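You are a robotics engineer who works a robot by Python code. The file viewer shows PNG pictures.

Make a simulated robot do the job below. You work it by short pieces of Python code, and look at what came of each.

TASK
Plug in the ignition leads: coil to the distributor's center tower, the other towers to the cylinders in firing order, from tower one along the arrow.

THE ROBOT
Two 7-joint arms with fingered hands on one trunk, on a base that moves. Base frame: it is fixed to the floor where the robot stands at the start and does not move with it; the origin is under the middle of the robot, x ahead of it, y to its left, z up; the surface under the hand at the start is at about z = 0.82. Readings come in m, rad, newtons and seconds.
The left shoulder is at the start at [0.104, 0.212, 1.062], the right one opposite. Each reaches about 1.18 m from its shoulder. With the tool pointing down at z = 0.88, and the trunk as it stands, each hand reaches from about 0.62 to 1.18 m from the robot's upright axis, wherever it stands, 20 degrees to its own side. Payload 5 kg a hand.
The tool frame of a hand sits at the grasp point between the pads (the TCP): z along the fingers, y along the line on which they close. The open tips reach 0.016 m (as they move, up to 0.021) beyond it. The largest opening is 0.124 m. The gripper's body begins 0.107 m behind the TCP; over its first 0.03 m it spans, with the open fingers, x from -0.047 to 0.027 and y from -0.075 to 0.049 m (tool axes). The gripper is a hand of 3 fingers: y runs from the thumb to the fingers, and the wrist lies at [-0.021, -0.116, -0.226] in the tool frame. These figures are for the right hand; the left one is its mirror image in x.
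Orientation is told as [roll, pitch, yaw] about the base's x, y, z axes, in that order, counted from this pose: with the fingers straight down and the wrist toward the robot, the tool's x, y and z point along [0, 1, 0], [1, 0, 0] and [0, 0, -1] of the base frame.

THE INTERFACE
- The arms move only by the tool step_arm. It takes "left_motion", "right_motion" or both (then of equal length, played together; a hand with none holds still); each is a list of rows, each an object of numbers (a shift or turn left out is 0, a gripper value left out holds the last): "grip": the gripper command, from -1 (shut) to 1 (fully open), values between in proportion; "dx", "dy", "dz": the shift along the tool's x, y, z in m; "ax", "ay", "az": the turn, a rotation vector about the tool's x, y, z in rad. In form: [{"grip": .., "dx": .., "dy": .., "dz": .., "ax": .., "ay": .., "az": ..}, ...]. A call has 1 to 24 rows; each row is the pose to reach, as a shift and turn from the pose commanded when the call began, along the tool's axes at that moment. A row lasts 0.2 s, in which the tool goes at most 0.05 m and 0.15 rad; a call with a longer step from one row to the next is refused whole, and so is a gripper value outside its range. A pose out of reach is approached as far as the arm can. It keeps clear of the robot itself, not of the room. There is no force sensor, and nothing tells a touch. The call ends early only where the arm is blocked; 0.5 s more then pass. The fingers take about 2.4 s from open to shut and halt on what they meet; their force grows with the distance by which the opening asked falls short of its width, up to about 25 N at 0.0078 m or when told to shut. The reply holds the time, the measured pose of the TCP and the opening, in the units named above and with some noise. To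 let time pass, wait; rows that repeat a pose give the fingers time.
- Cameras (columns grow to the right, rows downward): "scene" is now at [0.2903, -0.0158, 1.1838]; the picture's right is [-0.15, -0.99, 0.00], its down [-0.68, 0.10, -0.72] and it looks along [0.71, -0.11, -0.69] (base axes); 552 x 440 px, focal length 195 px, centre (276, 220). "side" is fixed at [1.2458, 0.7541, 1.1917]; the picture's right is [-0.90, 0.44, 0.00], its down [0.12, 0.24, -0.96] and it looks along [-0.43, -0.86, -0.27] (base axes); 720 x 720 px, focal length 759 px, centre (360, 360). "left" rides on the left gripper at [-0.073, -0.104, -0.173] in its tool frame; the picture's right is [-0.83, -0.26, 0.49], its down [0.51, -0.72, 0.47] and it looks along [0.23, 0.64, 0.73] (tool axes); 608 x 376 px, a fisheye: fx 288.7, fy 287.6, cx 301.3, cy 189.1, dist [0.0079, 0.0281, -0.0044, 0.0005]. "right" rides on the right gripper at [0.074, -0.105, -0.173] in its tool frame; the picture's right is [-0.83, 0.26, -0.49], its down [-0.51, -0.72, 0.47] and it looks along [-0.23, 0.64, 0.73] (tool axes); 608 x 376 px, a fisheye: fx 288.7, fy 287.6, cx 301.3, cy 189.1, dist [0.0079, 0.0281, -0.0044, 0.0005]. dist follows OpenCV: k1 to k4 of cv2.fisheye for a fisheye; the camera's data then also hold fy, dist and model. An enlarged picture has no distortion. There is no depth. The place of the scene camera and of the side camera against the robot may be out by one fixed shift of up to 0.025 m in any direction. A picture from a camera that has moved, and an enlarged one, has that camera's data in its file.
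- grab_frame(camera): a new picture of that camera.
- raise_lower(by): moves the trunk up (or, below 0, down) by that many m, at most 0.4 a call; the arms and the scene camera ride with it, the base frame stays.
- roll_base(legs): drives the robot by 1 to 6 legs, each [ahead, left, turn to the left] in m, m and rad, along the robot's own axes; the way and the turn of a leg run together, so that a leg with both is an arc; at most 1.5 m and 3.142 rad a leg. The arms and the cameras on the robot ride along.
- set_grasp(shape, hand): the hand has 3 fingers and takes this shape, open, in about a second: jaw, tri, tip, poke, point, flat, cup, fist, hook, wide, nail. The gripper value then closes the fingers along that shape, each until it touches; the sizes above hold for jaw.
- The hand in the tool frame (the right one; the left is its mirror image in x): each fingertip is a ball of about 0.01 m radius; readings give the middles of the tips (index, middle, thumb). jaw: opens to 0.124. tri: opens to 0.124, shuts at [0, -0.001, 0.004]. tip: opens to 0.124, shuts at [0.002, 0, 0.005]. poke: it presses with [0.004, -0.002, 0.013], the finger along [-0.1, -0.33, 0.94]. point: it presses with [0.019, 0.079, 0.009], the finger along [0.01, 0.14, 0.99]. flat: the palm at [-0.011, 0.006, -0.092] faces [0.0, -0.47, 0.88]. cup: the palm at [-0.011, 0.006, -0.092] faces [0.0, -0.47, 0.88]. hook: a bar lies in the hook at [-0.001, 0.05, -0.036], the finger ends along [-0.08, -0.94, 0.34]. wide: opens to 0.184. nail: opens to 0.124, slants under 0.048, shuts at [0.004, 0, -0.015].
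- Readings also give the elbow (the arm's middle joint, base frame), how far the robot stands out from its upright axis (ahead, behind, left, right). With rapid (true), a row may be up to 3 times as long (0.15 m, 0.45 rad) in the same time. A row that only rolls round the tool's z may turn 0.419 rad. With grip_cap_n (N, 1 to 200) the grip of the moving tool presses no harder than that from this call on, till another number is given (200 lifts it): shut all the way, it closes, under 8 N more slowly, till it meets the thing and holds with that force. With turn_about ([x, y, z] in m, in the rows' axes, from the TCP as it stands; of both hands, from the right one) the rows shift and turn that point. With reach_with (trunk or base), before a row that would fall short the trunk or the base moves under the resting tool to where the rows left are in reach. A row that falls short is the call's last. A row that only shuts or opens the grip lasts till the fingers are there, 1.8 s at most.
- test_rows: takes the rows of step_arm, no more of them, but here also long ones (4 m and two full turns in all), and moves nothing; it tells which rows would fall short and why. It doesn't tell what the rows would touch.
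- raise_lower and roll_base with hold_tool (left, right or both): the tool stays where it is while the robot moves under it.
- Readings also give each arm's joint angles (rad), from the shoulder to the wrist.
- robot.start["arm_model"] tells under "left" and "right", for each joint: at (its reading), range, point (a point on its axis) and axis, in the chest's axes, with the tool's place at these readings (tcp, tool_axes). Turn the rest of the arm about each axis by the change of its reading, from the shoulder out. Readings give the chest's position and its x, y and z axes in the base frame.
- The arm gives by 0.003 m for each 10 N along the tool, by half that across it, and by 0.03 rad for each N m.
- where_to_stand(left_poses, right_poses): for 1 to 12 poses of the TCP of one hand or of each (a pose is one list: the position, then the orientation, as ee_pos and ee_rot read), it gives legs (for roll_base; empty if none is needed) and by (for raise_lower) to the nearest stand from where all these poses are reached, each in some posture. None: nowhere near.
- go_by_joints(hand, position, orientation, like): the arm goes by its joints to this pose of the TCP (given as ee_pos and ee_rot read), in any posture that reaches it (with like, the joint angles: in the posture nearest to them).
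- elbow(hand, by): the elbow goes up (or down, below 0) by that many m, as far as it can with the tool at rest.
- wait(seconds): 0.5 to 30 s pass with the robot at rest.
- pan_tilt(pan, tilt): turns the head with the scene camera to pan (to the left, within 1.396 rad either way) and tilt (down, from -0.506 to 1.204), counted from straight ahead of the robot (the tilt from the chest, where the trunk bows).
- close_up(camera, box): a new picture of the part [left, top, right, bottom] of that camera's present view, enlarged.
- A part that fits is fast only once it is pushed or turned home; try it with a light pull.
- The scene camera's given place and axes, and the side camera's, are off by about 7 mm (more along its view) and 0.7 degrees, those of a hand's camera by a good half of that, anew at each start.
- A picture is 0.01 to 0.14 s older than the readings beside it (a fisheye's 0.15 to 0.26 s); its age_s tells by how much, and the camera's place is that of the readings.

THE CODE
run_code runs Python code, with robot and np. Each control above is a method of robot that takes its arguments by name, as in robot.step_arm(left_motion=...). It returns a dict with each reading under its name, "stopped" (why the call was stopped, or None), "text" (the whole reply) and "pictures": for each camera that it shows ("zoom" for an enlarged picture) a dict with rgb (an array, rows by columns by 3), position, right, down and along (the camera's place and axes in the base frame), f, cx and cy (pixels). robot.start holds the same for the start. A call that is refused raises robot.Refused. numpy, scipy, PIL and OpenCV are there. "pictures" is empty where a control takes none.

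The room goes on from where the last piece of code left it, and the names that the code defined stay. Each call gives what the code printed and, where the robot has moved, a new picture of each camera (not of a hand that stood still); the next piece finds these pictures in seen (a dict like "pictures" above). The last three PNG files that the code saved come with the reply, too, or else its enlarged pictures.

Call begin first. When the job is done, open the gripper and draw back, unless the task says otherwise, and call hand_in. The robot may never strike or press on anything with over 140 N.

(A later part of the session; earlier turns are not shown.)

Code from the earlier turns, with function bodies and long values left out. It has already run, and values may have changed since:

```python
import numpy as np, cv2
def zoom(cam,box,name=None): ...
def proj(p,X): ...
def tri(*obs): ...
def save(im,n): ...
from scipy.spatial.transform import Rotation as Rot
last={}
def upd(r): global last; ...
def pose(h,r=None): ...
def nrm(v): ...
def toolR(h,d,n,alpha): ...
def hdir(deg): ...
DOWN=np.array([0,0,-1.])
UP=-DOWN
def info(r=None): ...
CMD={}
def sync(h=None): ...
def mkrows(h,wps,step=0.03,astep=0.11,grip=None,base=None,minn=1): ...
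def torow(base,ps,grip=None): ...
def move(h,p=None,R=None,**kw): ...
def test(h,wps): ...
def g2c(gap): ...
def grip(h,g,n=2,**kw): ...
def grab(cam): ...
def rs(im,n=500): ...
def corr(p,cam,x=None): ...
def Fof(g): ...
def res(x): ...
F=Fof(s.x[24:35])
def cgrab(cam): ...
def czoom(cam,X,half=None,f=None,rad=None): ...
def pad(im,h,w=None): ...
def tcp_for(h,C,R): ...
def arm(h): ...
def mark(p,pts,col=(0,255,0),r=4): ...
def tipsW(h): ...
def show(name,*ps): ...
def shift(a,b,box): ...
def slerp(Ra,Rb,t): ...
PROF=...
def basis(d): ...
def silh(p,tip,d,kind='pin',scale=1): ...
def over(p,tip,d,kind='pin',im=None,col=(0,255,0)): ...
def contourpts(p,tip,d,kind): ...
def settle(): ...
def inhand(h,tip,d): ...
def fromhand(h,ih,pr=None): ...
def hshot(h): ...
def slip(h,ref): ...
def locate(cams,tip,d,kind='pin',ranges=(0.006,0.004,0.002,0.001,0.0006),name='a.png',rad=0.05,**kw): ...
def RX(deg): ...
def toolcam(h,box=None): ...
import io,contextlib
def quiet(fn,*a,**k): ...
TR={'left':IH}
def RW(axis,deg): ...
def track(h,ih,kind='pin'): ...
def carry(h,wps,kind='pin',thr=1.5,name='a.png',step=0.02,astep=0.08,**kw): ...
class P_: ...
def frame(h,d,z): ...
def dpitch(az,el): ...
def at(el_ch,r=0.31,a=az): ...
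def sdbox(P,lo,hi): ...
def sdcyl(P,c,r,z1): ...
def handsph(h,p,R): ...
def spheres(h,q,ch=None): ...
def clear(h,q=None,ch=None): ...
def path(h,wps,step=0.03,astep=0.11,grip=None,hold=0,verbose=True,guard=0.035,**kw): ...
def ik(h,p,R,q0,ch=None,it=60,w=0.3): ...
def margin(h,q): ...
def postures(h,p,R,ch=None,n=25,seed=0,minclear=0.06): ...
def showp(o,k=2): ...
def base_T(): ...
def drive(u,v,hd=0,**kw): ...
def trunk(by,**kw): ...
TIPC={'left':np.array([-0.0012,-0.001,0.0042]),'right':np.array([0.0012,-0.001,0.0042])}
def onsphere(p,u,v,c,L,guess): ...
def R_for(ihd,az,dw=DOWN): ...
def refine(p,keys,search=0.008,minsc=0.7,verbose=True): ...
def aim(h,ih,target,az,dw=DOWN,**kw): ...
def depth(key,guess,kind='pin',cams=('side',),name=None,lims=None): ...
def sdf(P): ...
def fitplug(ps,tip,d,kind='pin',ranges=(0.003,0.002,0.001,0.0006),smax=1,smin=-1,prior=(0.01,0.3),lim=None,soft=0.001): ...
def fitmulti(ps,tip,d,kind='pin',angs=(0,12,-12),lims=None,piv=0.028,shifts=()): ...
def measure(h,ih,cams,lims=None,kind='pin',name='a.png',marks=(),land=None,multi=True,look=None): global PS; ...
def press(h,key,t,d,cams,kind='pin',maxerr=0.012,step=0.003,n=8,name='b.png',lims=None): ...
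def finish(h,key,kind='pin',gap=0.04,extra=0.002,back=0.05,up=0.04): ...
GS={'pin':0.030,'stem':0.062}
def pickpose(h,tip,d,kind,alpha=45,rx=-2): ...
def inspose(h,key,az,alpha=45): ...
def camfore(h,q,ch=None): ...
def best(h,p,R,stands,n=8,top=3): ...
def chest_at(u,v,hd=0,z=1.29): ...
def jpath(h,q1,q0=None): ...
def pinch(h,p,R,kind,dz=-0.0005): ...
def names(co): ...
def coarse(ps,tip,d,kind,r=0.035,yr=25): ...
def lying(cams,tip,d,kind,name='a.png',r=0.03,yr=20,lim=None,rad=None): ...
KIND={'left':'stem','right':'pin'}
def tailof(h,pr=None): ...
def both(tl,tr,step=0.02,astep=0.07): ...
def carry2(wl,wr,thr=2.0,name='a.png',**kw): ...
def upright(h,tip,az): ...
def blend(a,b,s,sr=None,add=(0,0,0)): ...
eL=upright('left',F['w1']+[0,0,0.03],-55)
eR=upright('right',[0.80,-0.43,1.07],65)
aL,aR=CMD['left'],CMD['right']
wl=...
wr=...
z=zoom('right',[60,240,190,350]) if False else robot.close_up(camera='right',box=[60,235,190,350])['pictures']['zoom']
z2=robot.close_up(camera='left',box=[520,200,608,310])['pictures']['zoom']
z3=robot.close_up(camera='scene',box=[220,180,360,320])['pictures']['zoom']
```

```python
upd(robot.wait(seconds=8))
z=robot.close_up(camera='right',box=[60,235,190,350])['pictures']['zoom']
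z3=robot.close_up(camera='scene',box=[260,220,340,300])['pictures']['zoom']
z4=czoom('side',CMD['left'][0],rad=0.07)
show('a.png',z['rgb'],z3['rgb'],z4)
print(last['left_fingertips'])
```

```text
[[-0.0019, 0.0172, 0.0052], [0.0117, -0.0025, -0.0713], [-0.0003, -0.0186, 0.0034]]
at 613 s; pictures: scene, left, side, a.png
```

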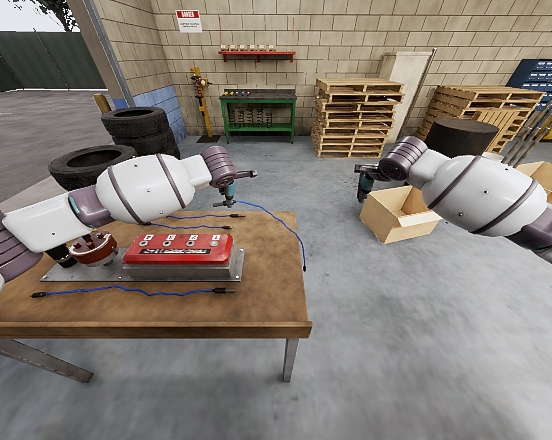

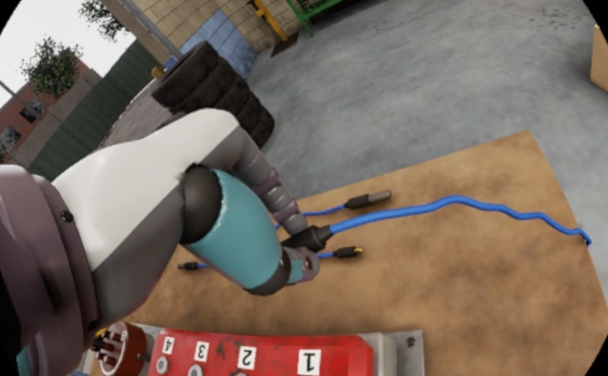

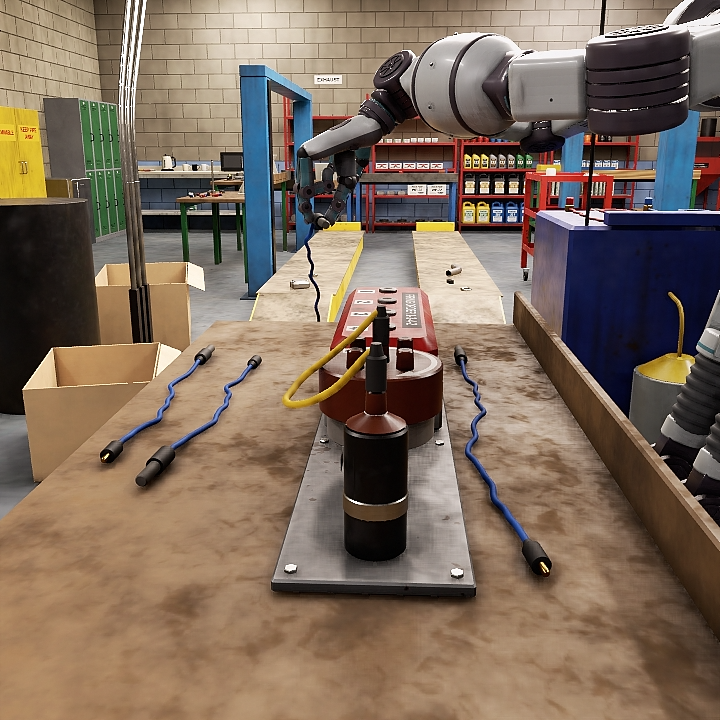

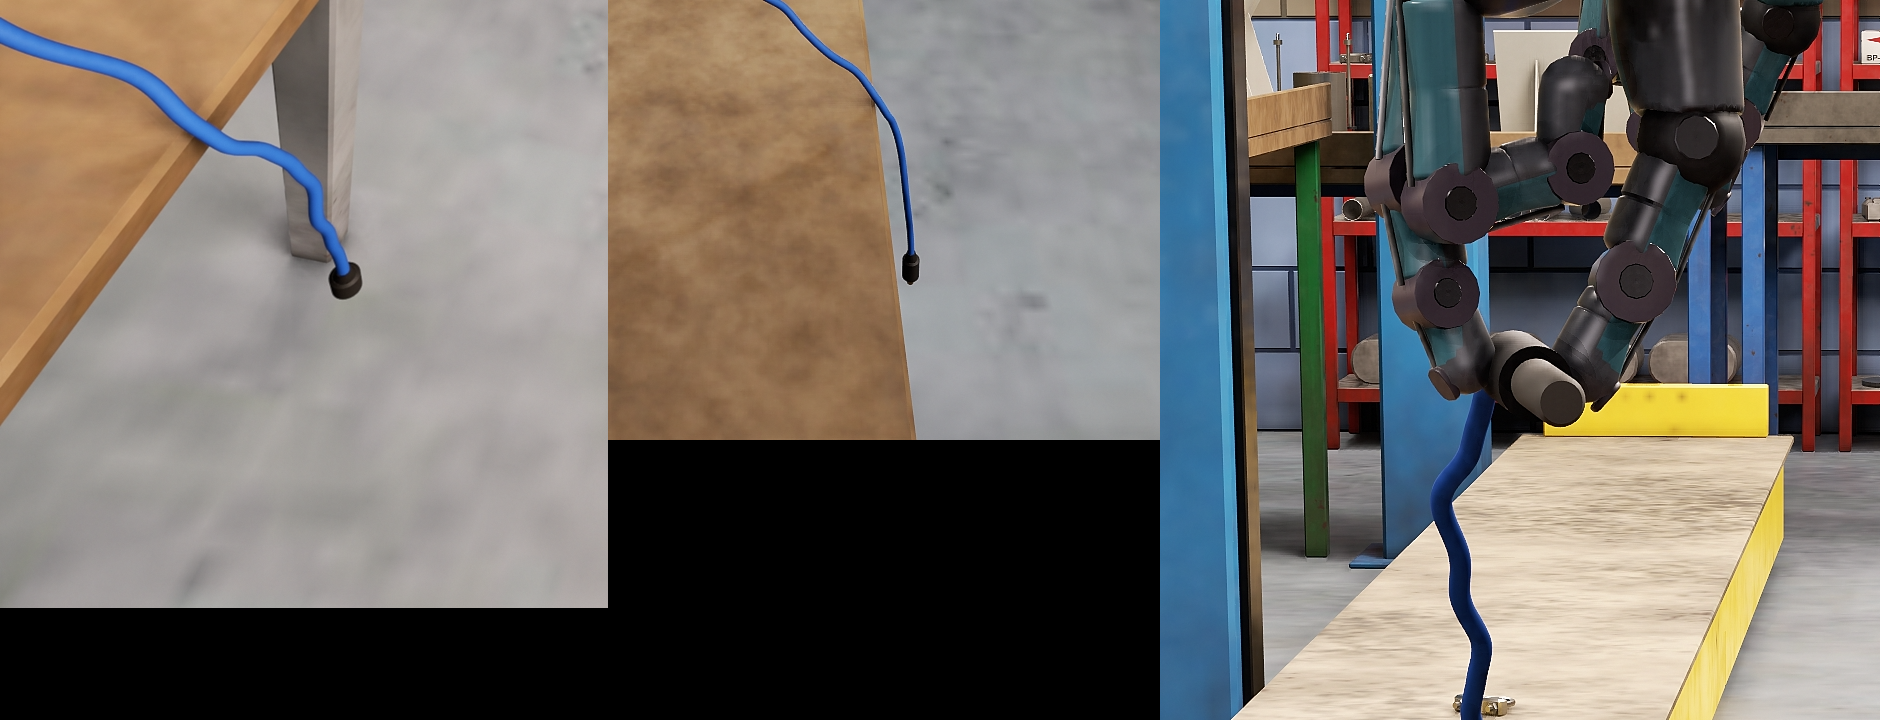

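```python
grip('left',-1,n=3,grip_cap_n=22); settle()
c0=TR['left'][0]-TR['left'][1]*0.062
dd=np.array([np.cos(np.radians(12)),0,np.sin(np.radians(12))]); ih=(TIPC['left']+dd*0.062,dd)
t,d=measure('left',ih,['side','left','scene'],lims=[None,(0.055,1),None],kind='stem',land=['w1','w2','w3','w4'])
ih=inhand('left',t,d); TR['left']=ih
def report(h):
    ih=TR[h]; k=KIND[h]; T_=np.array(last[h+'_fingertips']); m=(T_[0]+T_[2])/2; s=(ih[0]-m)@ih[1]; off=ih[0]-ih[1]*s-m; n=nrm(np.array([0,0,1.])-ih[1]*ih[1][2])
    print(h,'alpha %.1f side %.1f  s %.1f mm  outward offset %.1f mm  td %.1f'%(np.degrees(np.arcsin(ih[1][2])),np.degrees(np.arcsin(ih[1][1])),s*1000,off@n*1000,np.linalg.norm(T_[0]-T_[2])*1000))
report('left')
```

```text
gap 0.0122 tips [[-0.0019, 0.0169, 0.0064], [0.0117, -0.0025, -0.0713], [-0.0006, -0.0167, 0.003]] None
refine scene ['w2', 'w3'] shift mm 0.4
multi fit tip [0.837  0.0467 1.0594] d [-0.284  0.958 -0.031] off [0.4 0.8] n 506 inl 0.62
left alpha 2.8 side 2.8  s 62.0 mm  outward offset 0.9 mm  td 33.8
at 620 s; pictures: scene, side, a.png
```

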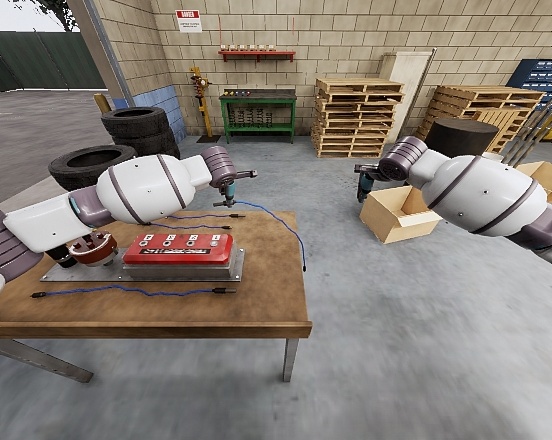

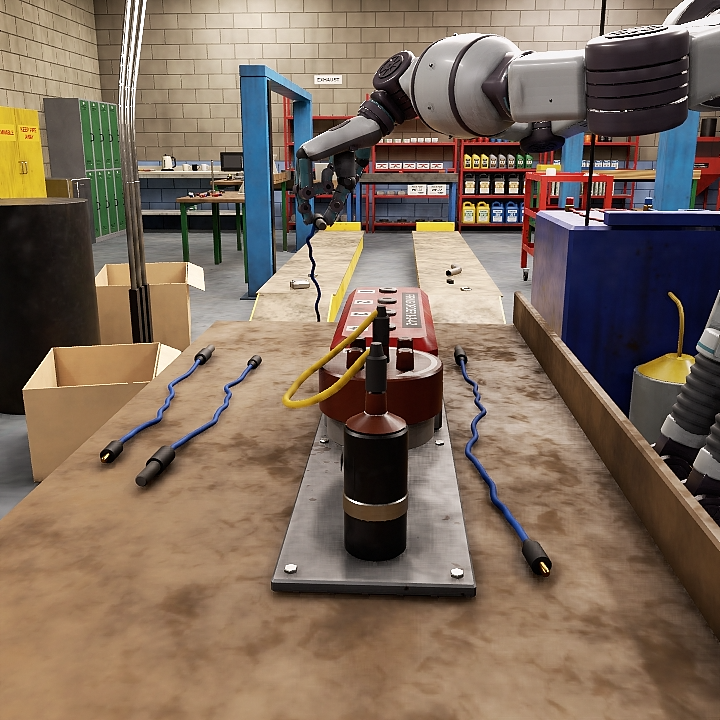

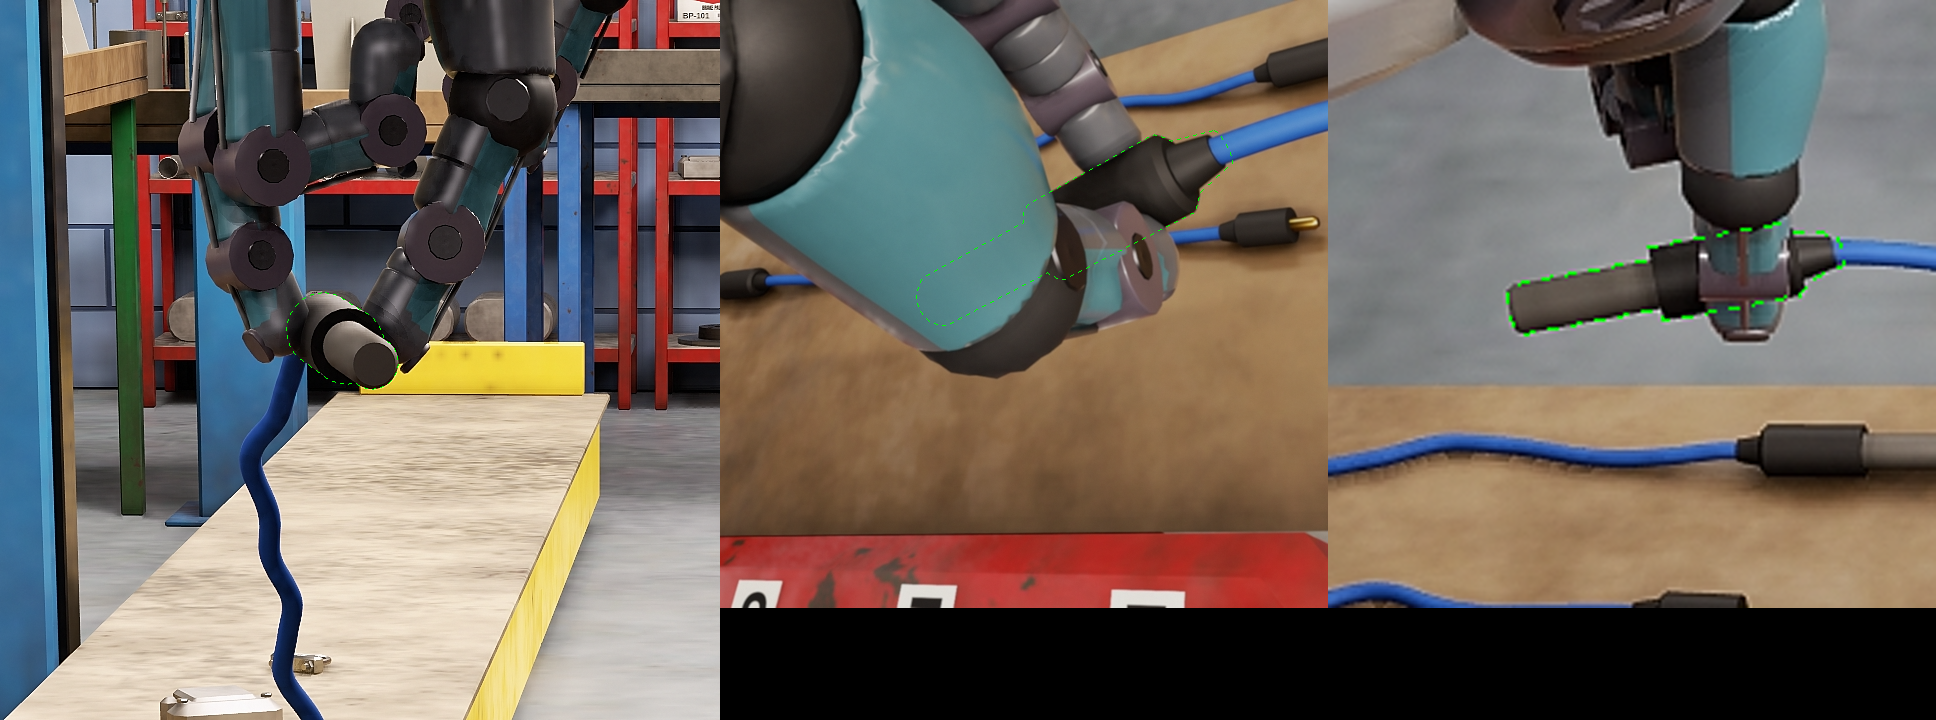

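```python
def track(h,ih,kind='pin'):
    z=toolcam(h); L=PROF[kind][-1][0]; T_=np.array(last[h+'_fingertips']); piv=GS[kind]; c=ih[0]-ih[1]*piv; best_=None
    for g in (0,8,-8,18,-18):
        dd=RW([0,1,0],g)@ih[1]; buf=io.StringIO()
        with contextlib.redirect_stdout(buf): tp,d=fitplug([z],c+dd*piv,dd,kind,ranges=(0.002,0.001,0.0006),prior=(0.001,0.03),smin=0.034 if kind=='pin' else L-0.026)
        s=buf.getvalue().split(); sc=int(s[-3])*float(s[-1])*(1.15 if g==0 else 1)
        if best_ is None or sc>best_[0]: best_=(sc,tp,d)
    sc,tp,d=best_; tail=tp-d*L; mm=np.linalg.norm(tail-z['position'])/z['f']*1000
    return (tp,d),proj(z,tail)*mm,over(z,tp,d,kind)
def carry(h,wps,thr=2.0,name='a.png',step=0.02,astep=0.07,views=('scene',),**kw):
    kind=KIND[h]; TR[h],u0,im=track(h,TR[h],kind); ims=[rs(im,320)]; ex=[ims[0]*0]; good_=True
    td=lambda: np.linalg.norm(np.subtract(last[h+'_fingertips'][0],last[h+'_fingertips'][2])); td0=td()
    for p,R in wps:
        ok=move(h,p,R,step=step,astep=astep,verbose=False,**kw); settle()
        TR[h],u,im=track(h,TR[h],kind); ims.append(rs(im,320))
        ex.append(cv2.resize(grab(views[0])['rgb'],(320,320),interpolation=cv2.INTER_AREA))
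        print(np.round(p,3),'tail',(u-u0).round(1),'alpha %.0f td %.1f'%(np.degrees(np.arcsin(TR[h][1][2])),td()*1000),[c[0] for c in clear(h).values()],'q',np.round(last[h+'_joint angles'],1).tolist())
        if not ok or np.linalg.norm(u-u0)>thr or abs(td()-td0)>0.003: print('STOP'); good_=False; break
    save(np.vstack([np.hstack(ims[-6:]),np.hstack(ex[-6:])]),name)
    return good_
pa,Ra=CMD['left']; Rv=toolR('left',[0,1,0],DOWN,0)
wl=[(np.array([0.88,0.0,1.12]),RW([1,0,0],22)@RW(UP,10)@Rv),(np.array([0.91,0.02,1.20]),RW([1,0,0],40)@Rv),(np.array([0.92,0.05,1.28]),RW([1,0,0],50)@Rv),(np.array([0.92,0.07,1.35]),RW([1,0,0],58)@Rv)]
print(test('left',wl+[(np.array([0.90,0.07,1.6]),RW([1,0,0],62)@Rv)]))
ok=carry('left',wl,step=0.015)
```

```text
every row is in reach
left fingertips at the last pose, as now bent (base frame): [[0.834, -0.389, 1.593], [0.788, -0.432, 1.645], [0.804, -0.373, 1.598]]
[0.88 0.   1.12] tail [-0.9 -1.7] alpha 9 td 33.8 [0.29, 0.231] q [1.6, 0.6, -1.4, 1.6, 0.6, -1.6, 1.0]
[0.91 0.02 1.2 ] tail [ 0.6 -2. ] alpha 8 td 33.5 [0.345, 0.305] q [1.7, 0.6, -1.5, 1.5, 0.6, -1.7, 0.6]
STOP
at 634 s; pictures: scene, left, side, a.png
```

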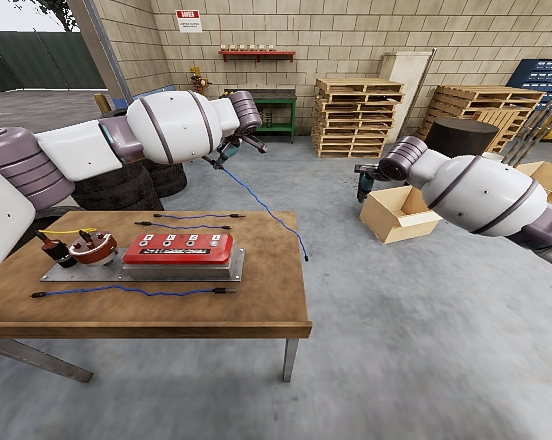

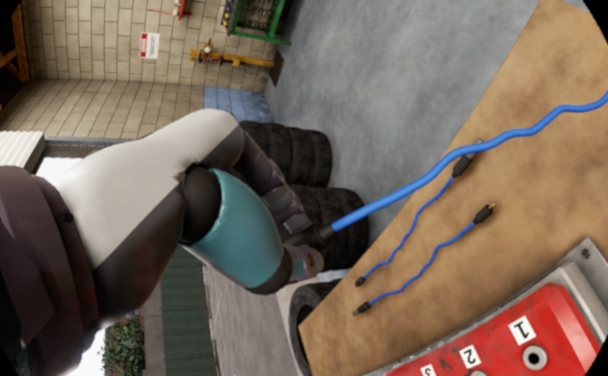

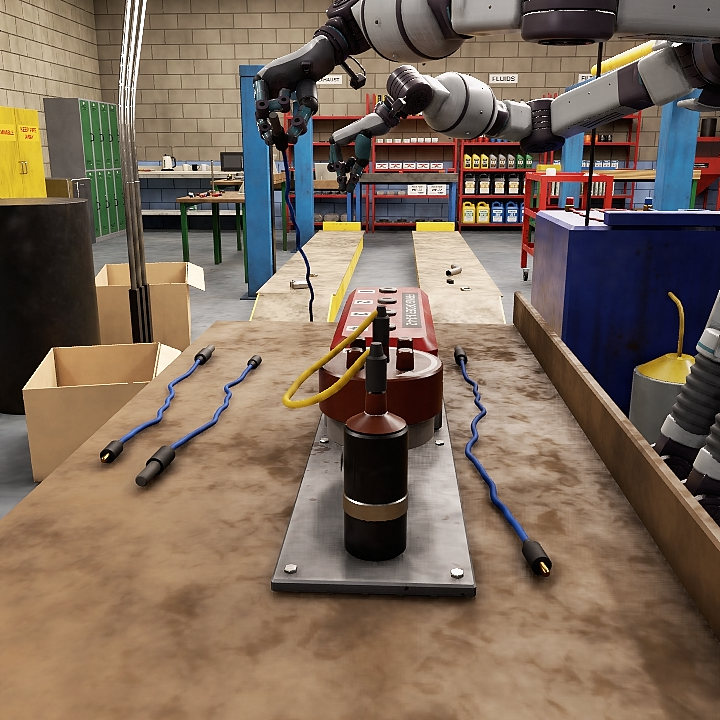

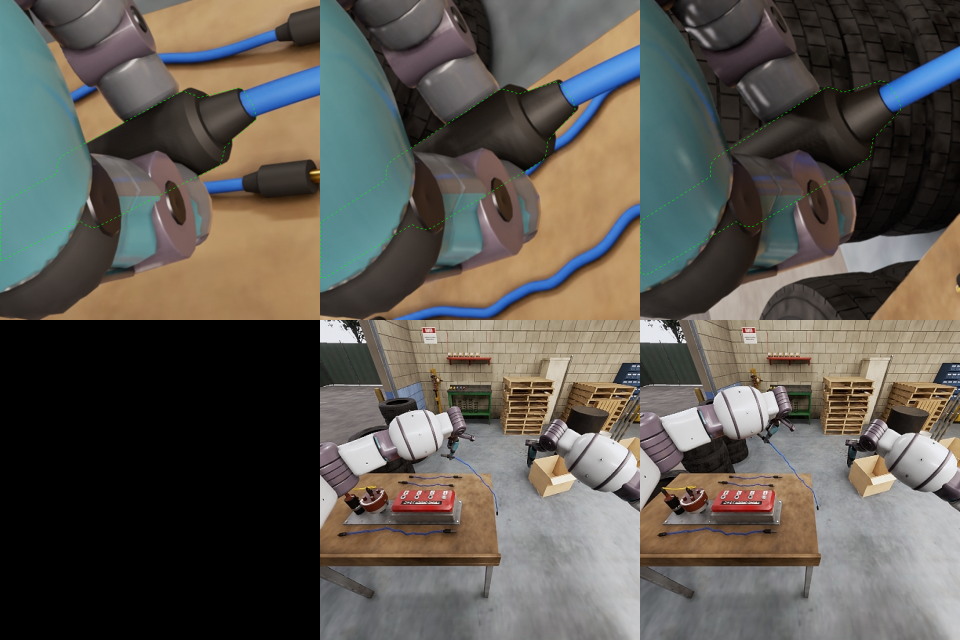

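```python
wl=[(np.array([0.92,0.03,1.27]),RW([1,0,0],50)@Rv),(np.array([0.92,0.03,1.32]),RW([1,0,0],55)@Rv),(np.array([0.92,0.03,1.37]),RW([1,0,0],58)@Rv),(np.array([0.92,0.02,1.42]),RW([1,0,0],60)@Rv)]
ok=carry('left',wl,step=0.01,thr=4)
```

```text
[0.92 0.03 1.27] tail [1.  0.9] alpha 7 td 32.3 [0.388, 0.362] q [1.8, 0.5, -1.6, 1.4, 0.6, -1.7, 0.5]
[0.92 0.03 1.32] tail [-0.5  1.7] alpha 8 td 34.3 [0.421, 0.396] q [1.9, 0.5, -1.6, 1.4, 0.6, -1.8, 0.4]
[0.92 0.03 1.37] tail [-2.6  2.3] alpha 9 td 34.0 [0.446, 0.436] q [1.9, 0.4, -1.6, 1.4, 0.6, -1.8, 0.4]
[0.92 0.02 1.42] tail [-2.4  2.3] alpha 8 td 33.7 [0.469, 0.482] q [2.0, 0.4, -1.6, 1.3, 0.6, -1.8, 0.3]
at 657 s; pictures: scene, left, side, a.png
```

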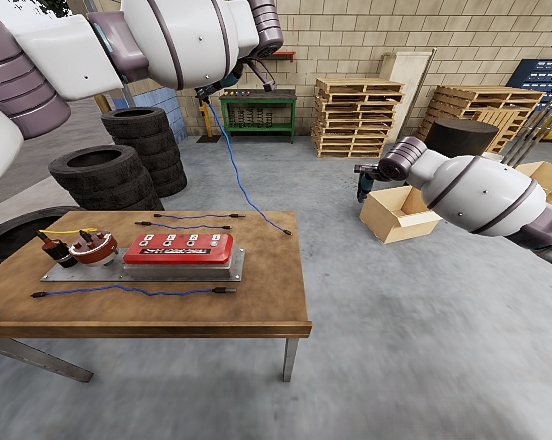

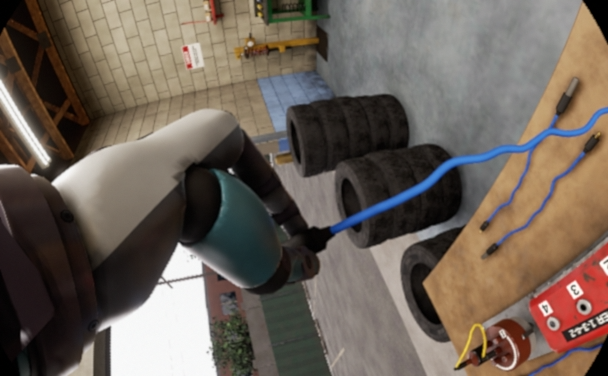

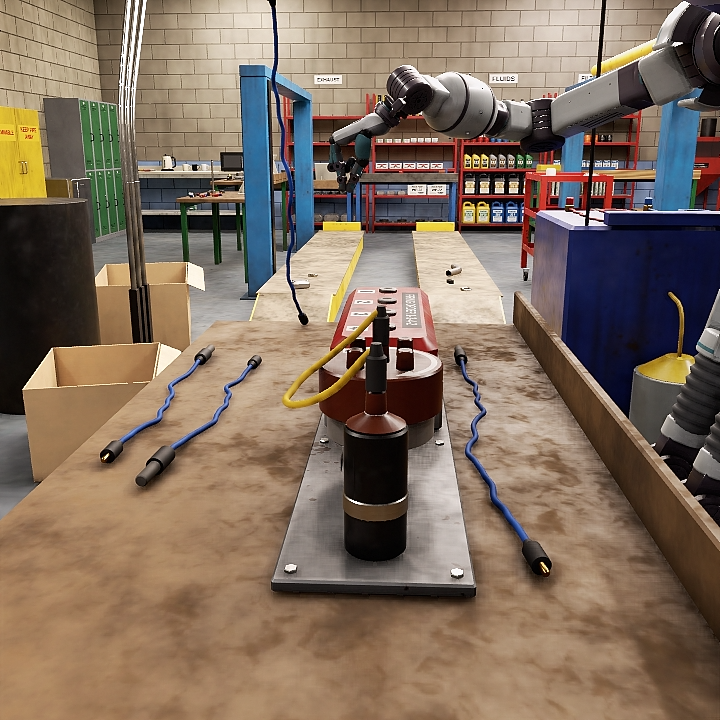

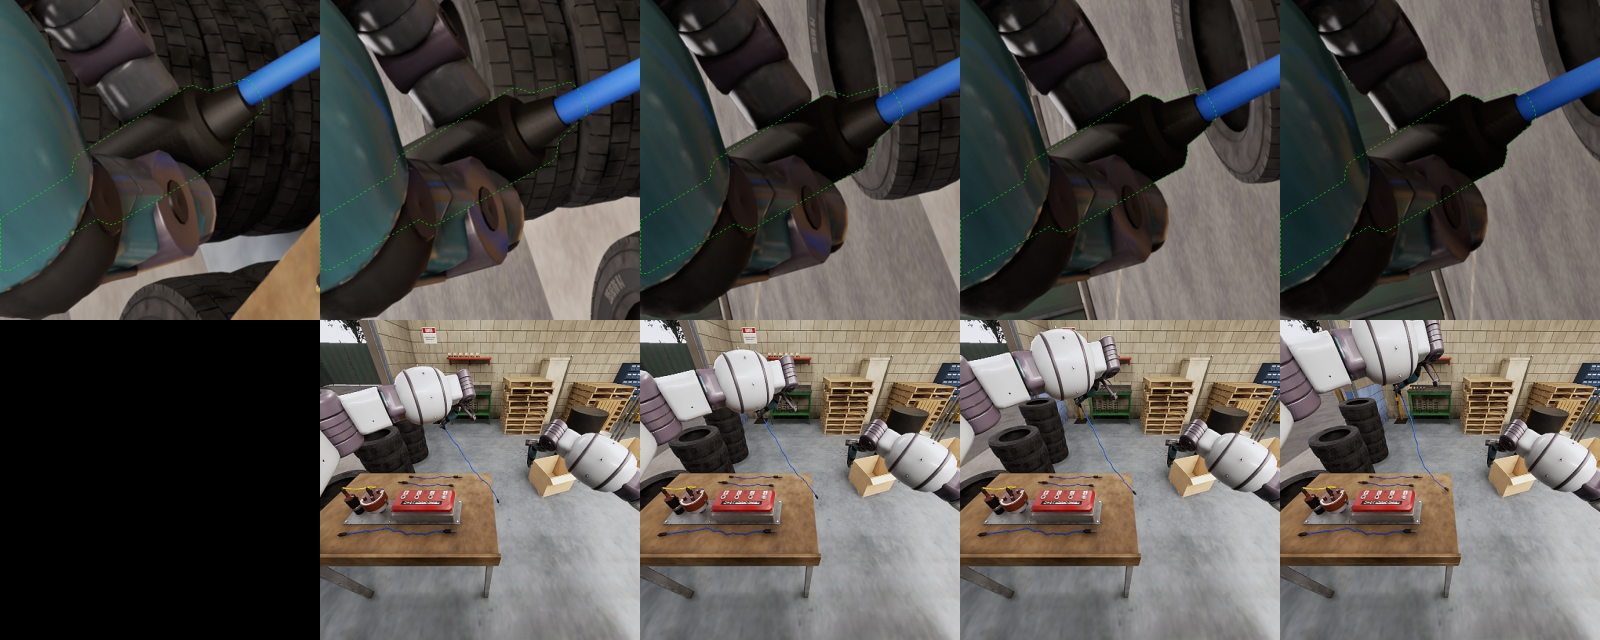

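```python
Rh=RW(UP,-25)@RW([1,0,0],62)@Rv
wl=[(np.array([0.92,-0.03,1.46]),RW(UP,-10)@RW([1,0,0],61)@Rv),(np.array([0.93,-0.07,1.50]),RW(UP,-20)@RW([1,0,0],62)@Rv),(np.array([0.93,-0.07,1.55]),Rh),(np.array([0.92,-0.05,1.62]),Rh)]
print(test('left',wl+[(np.array([0.82,-0.0,1.72]),Rh)]))
ok=carry('left',wl,step=0.01,thr=4)
```

```text
every row is in reach
left fingertips at the last pose, as now bent (base frame): [[0.726, -0.416, 1.717], [0.666, -0.436, 1.765], [0.705, -0.389, 1.718]]
[ 0.92 -0.03  1.46] tail [0.  0.5] alpha 8 td 32.8 [0.477, 0.525] q [2.0, 0.4, -1.6, 1.4, 0.6, -1.8, 0.2]
[ 0.93 -0.07  1.5 ] tail [ 0.3 -0. ] alpha 7 td 32.8 [0.487, 0.564] q [2.1, 0.4, -1.5, 1.4, 0.7, -1.6, 0.1]
[ 0.93 -0.07  1.55] tail [0.5 0.1] alpha 7 td 32.8 [0.496, 0.609] q [2.1, 0.4, -1.5, 1.4, 0.7, -1.6, 0.0]
[ 0.92 -0.05  1.62] tail [0.6 0.2] alpha 7 td 32.8 [0.505, 0.671] q [2.2, 0.4, -1.4, 1.3, 0.7, -1.6, -0.1]
at 682 s; pictures: scene, left, side, a.png
```

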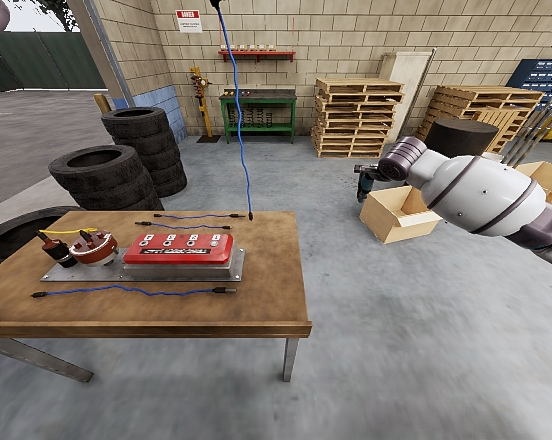

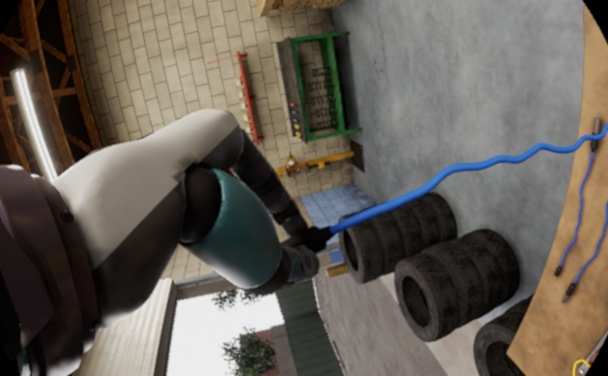

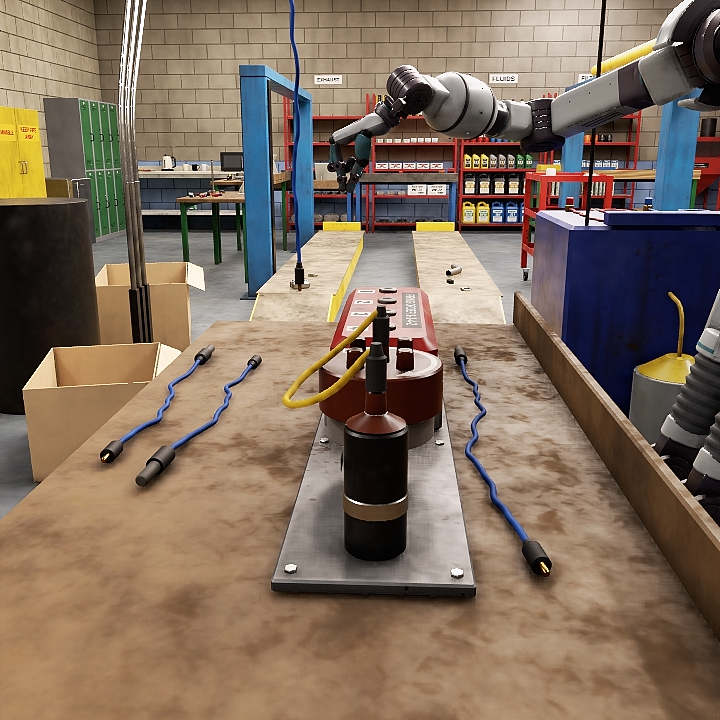

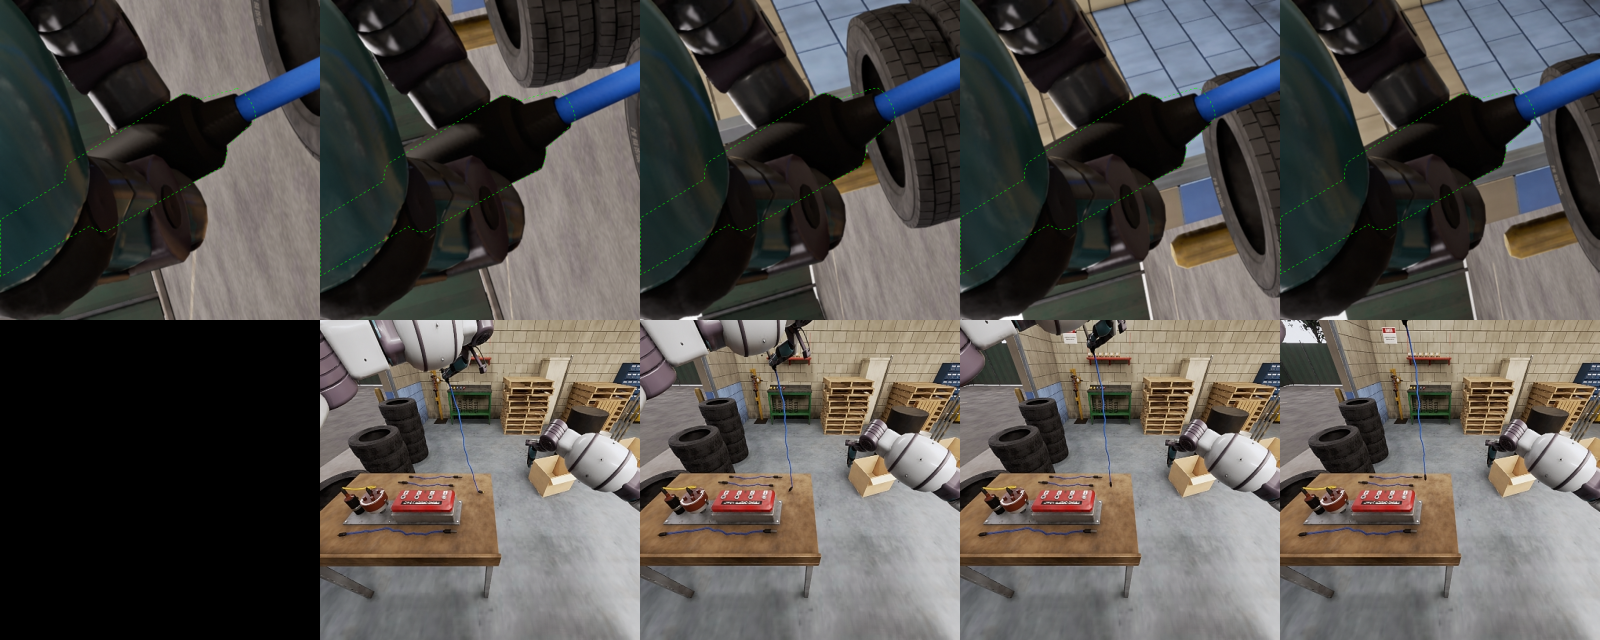

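```python
ok=carry('left',[(np.array([0.90,-0.03,1.70]),Rh)],step=0.01,thr=4,name='b.png')
grip('right',g2c(0.046),grip_cap_n=12)
Rg=toolR('right',DOWN,hdir(88),45)
print(test('right',[(np.array([0.87,-0.25,1.06]),Rg)]))
move('right',[0.87,-0.25,1.06],Rg); upd(robot.wait(seconds=6))
a_=czoom('side',[0.87,-0.07,1.03],rad=0.08); b_=czoom('scene',[0.87,-0.07,1.03],rad=0.08); c_=czoom('right',[0.87,-0.07,1.03],rad=0.08)
show('a.png',a_,b_,c_); info()
```

```text
[ 0.9  -0.03  1.7 ] tail [-0.1 -0.1] alpha 7 td 32.8 [0.518, 0.746] q [2.3, 0.4, -1.4, 1.2, 0.8, -1.6, -0.2]
gap 0.0438 tips [[0.0016, 0.0331, 0.0048], [-0.0127, -0.0057, -0.0563], [-0.0001, -0.0337, 0.0035]] None
every row is in reach
right fingertips at the last pose, as now bent (base frame): [[0.665, -0.661, 1.058], [0.604, -0.686, 1.091], [0.606, -0.627, 1.059]]
right at [ 0.8724 -0.2489  1.0603] err mm [2.4 1.1 0.3] gap 0.0438 q [1.02, 0.65, -0.88, 1.63, 1.02, -0.81, 1.04] {'arm': (0.267, 'fore', 'lip'), 'hand': (0.254, 'hand', 'table')}
left p [ 0.8992 -0.0308  1.7003] z [ 0.374  0.801 -0.467] x [0.198 0.423 0.884] gap 0.0125 tip elbow [0.473 0.147 1.606] 
   q [2.265, 0.374, -1.41, 1.222, 0.803, -1.606, -0.199] tips [[-0.0014, 0.0159, 0.0045], [0.0117, -0.0025, -0.0713], [-0.0003, -0.0168, 0.0026]]
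right p [ 0.8723 -0.2494  1.0602] z [ 0.024  0.707 -0.707] x [0.024 0.706 0.708] gap 0.0438 tip elbow [ 0.406 -0.687  1.13 ] 
   q [1.025, 0.653, -0.878, 1.627, 1.016, -0.812, 1.044] tips [[0.0016, 0.0331, 0.0048], [-0.0127, -0.0057, -0.0563], [-0.0001, -0.0337, 0.0035]]
base [ 0.0683 -0.2093] 0.011 chest [ 0.0624 -0.2113  1.3725] trunk [-0.553, 0.011] stopped None t 702.2
at 702 s; pictures: scene, right, left, side, b.png, a.png
```

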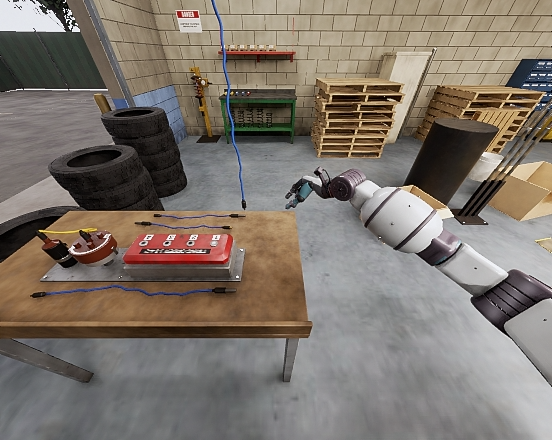

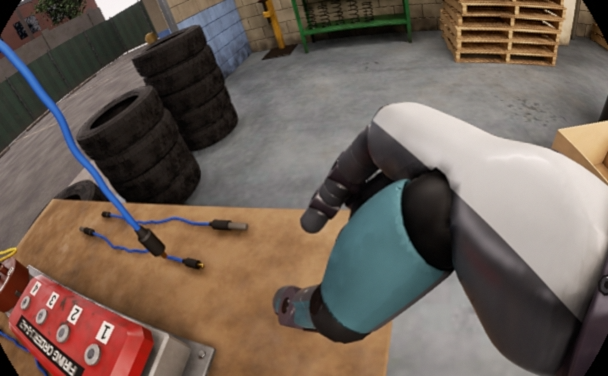

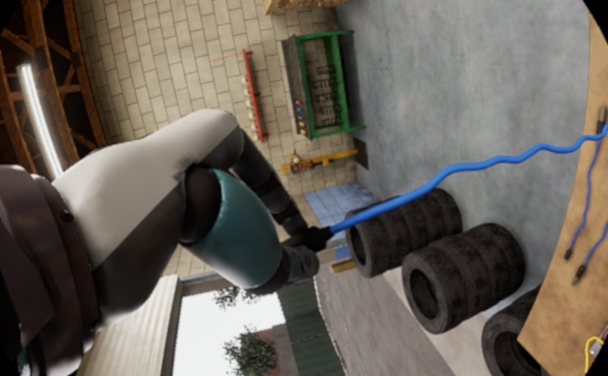

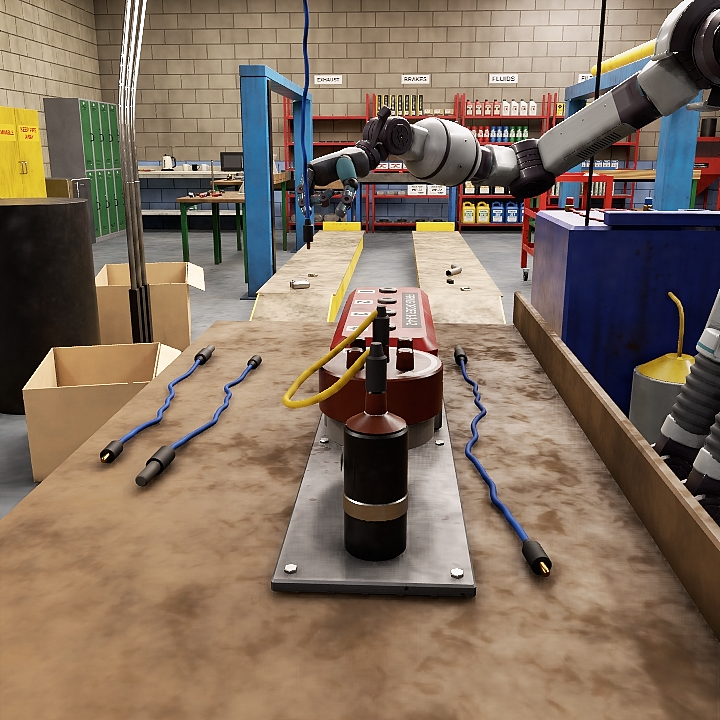

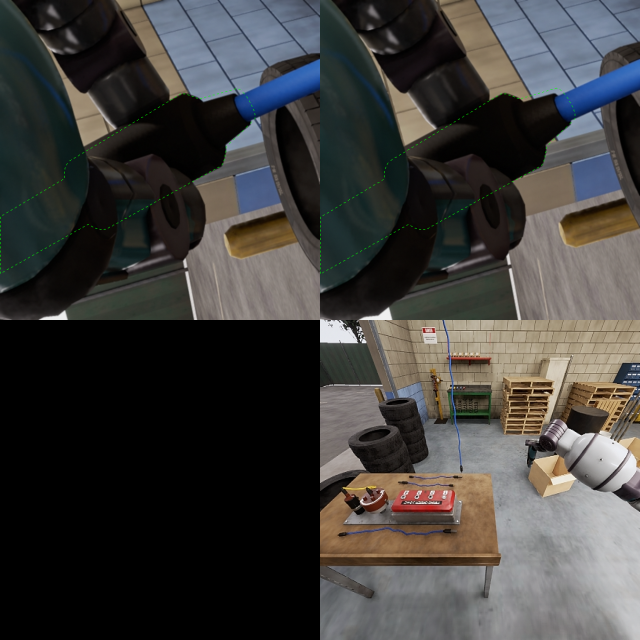

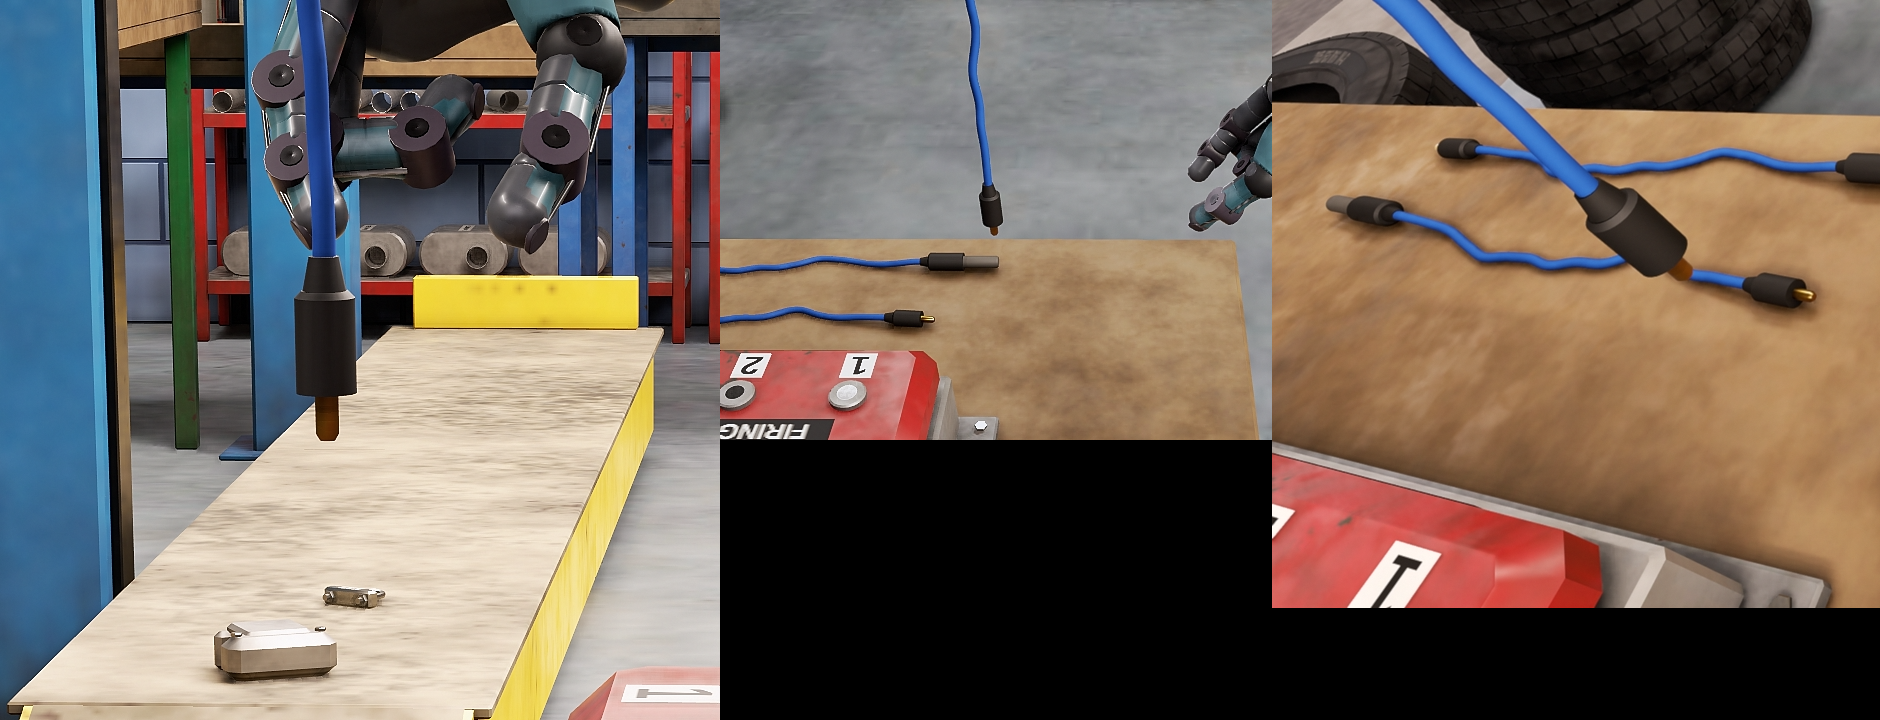

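```python
g,e=tri((a_,327,441),(b_,995-720,234),(c_,1688-1272,277)); print(g,e)
Hp=(g,DOWN)
for i in range(3):
    Hp=locate(['side','scene','right'],*Hp,'pin',ranges=(0.003,0.002,0.001,0.0006),name=None); upd(robot.wait(seconds=0.7))
Rg=toolR('right',Hp[1],hdir(88),45); C=Hp[0]-Hp[1]*0.029; pg=tcp_for('right',C,Rg)
move('right',pg-hdir(88)*0.05,Rg,step=0.02); settle()
Hp=locate(['side','scene','right'],*Hp,'pin',ranges=(0.003,0.002,0.001,0.0006),name=None)
Rg=toolR('right',Hp[1],hdir(88),45); C=Hp[0]-Hp[1]*0.029; pg=tcp_for('right',C,Rg)
move('right',pg,Rg,step=0.012); settle()
grip('right',g2c(0.030),grip_cap_n=12); settle()
t,d=measure('right',inhand('right',*Hp),['side','right','scene'],lims=[None,(0.02,1),None],land=['w1','w2','w3','w4'],multi=False)
TR['right']=inhand('right',t,d); report('right')
```

```text
[ 0.879  -0.067   1.0063] [0.0004 0.0006 0.001 ]
fit tip [ 0.8791 -0.0667  1.0067] d [-0.004 -0.009 -1.   ] off [-0.1 -0.7] n 443 inl 0.83
fit tip [ 0.8791 -0.0667  1.0067] d [-0.005 -0.008 -1.   ] off [-0.1 -0.6] n 443 inl 0.83
fit tip [ 0.8791 -0.0667  1.0067] d [-0.004 -0.008 -1.   ] off [-0.1 -0.7] n 443 inl 0.82
right at [ 0.8795 -0.1204  1.0387] err mm [ 1.2 -0.2  0.8] gap 0.0438 q [1.06, 0.44, -0.95, 1.54, 0.8, -0.84, 1.19] {'arm': (0.211, 'fore', 'lip'), 'hand': (0.188, 'hand', 'cover')}
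fit tip [ 0.8794 -0.0665  1.0067] d [ 0.001 -0.005 -1.   ] off [-0.8  0.7] n 431 inl 0.76
right at [ 0.8797 -0.07    1.0389] err mm [-0.6  0.2  1. ] gap 0.0438 q [1.07, 0.35, -0.96, 1.5, 0.73, -0.86, 1.23] {'arm': (0.196, 'fore', 'lip'), 'hand': (0.156, 'hand', 'cover')}
gap 0.0316 tips [[0.0022, 0.0235, 0.005], [-0.0129, -0.0036, -0.0559], [-0.0001, -0.0276, 0.003]] None
refine scene ['w2'] shift mm 0.3
multi fit tip [ 0.8792 -0.0667  1.0067] d [-0.001 -0.009 -1.   ] off [ 0.6 -0.4] n 382 inl 0.69
right alpha 44.8 side -0.1  s 28.7 mm  outward offset -0.2 mm  td 52.0
at 711 s; pictures: scene, right, side, a.png
```

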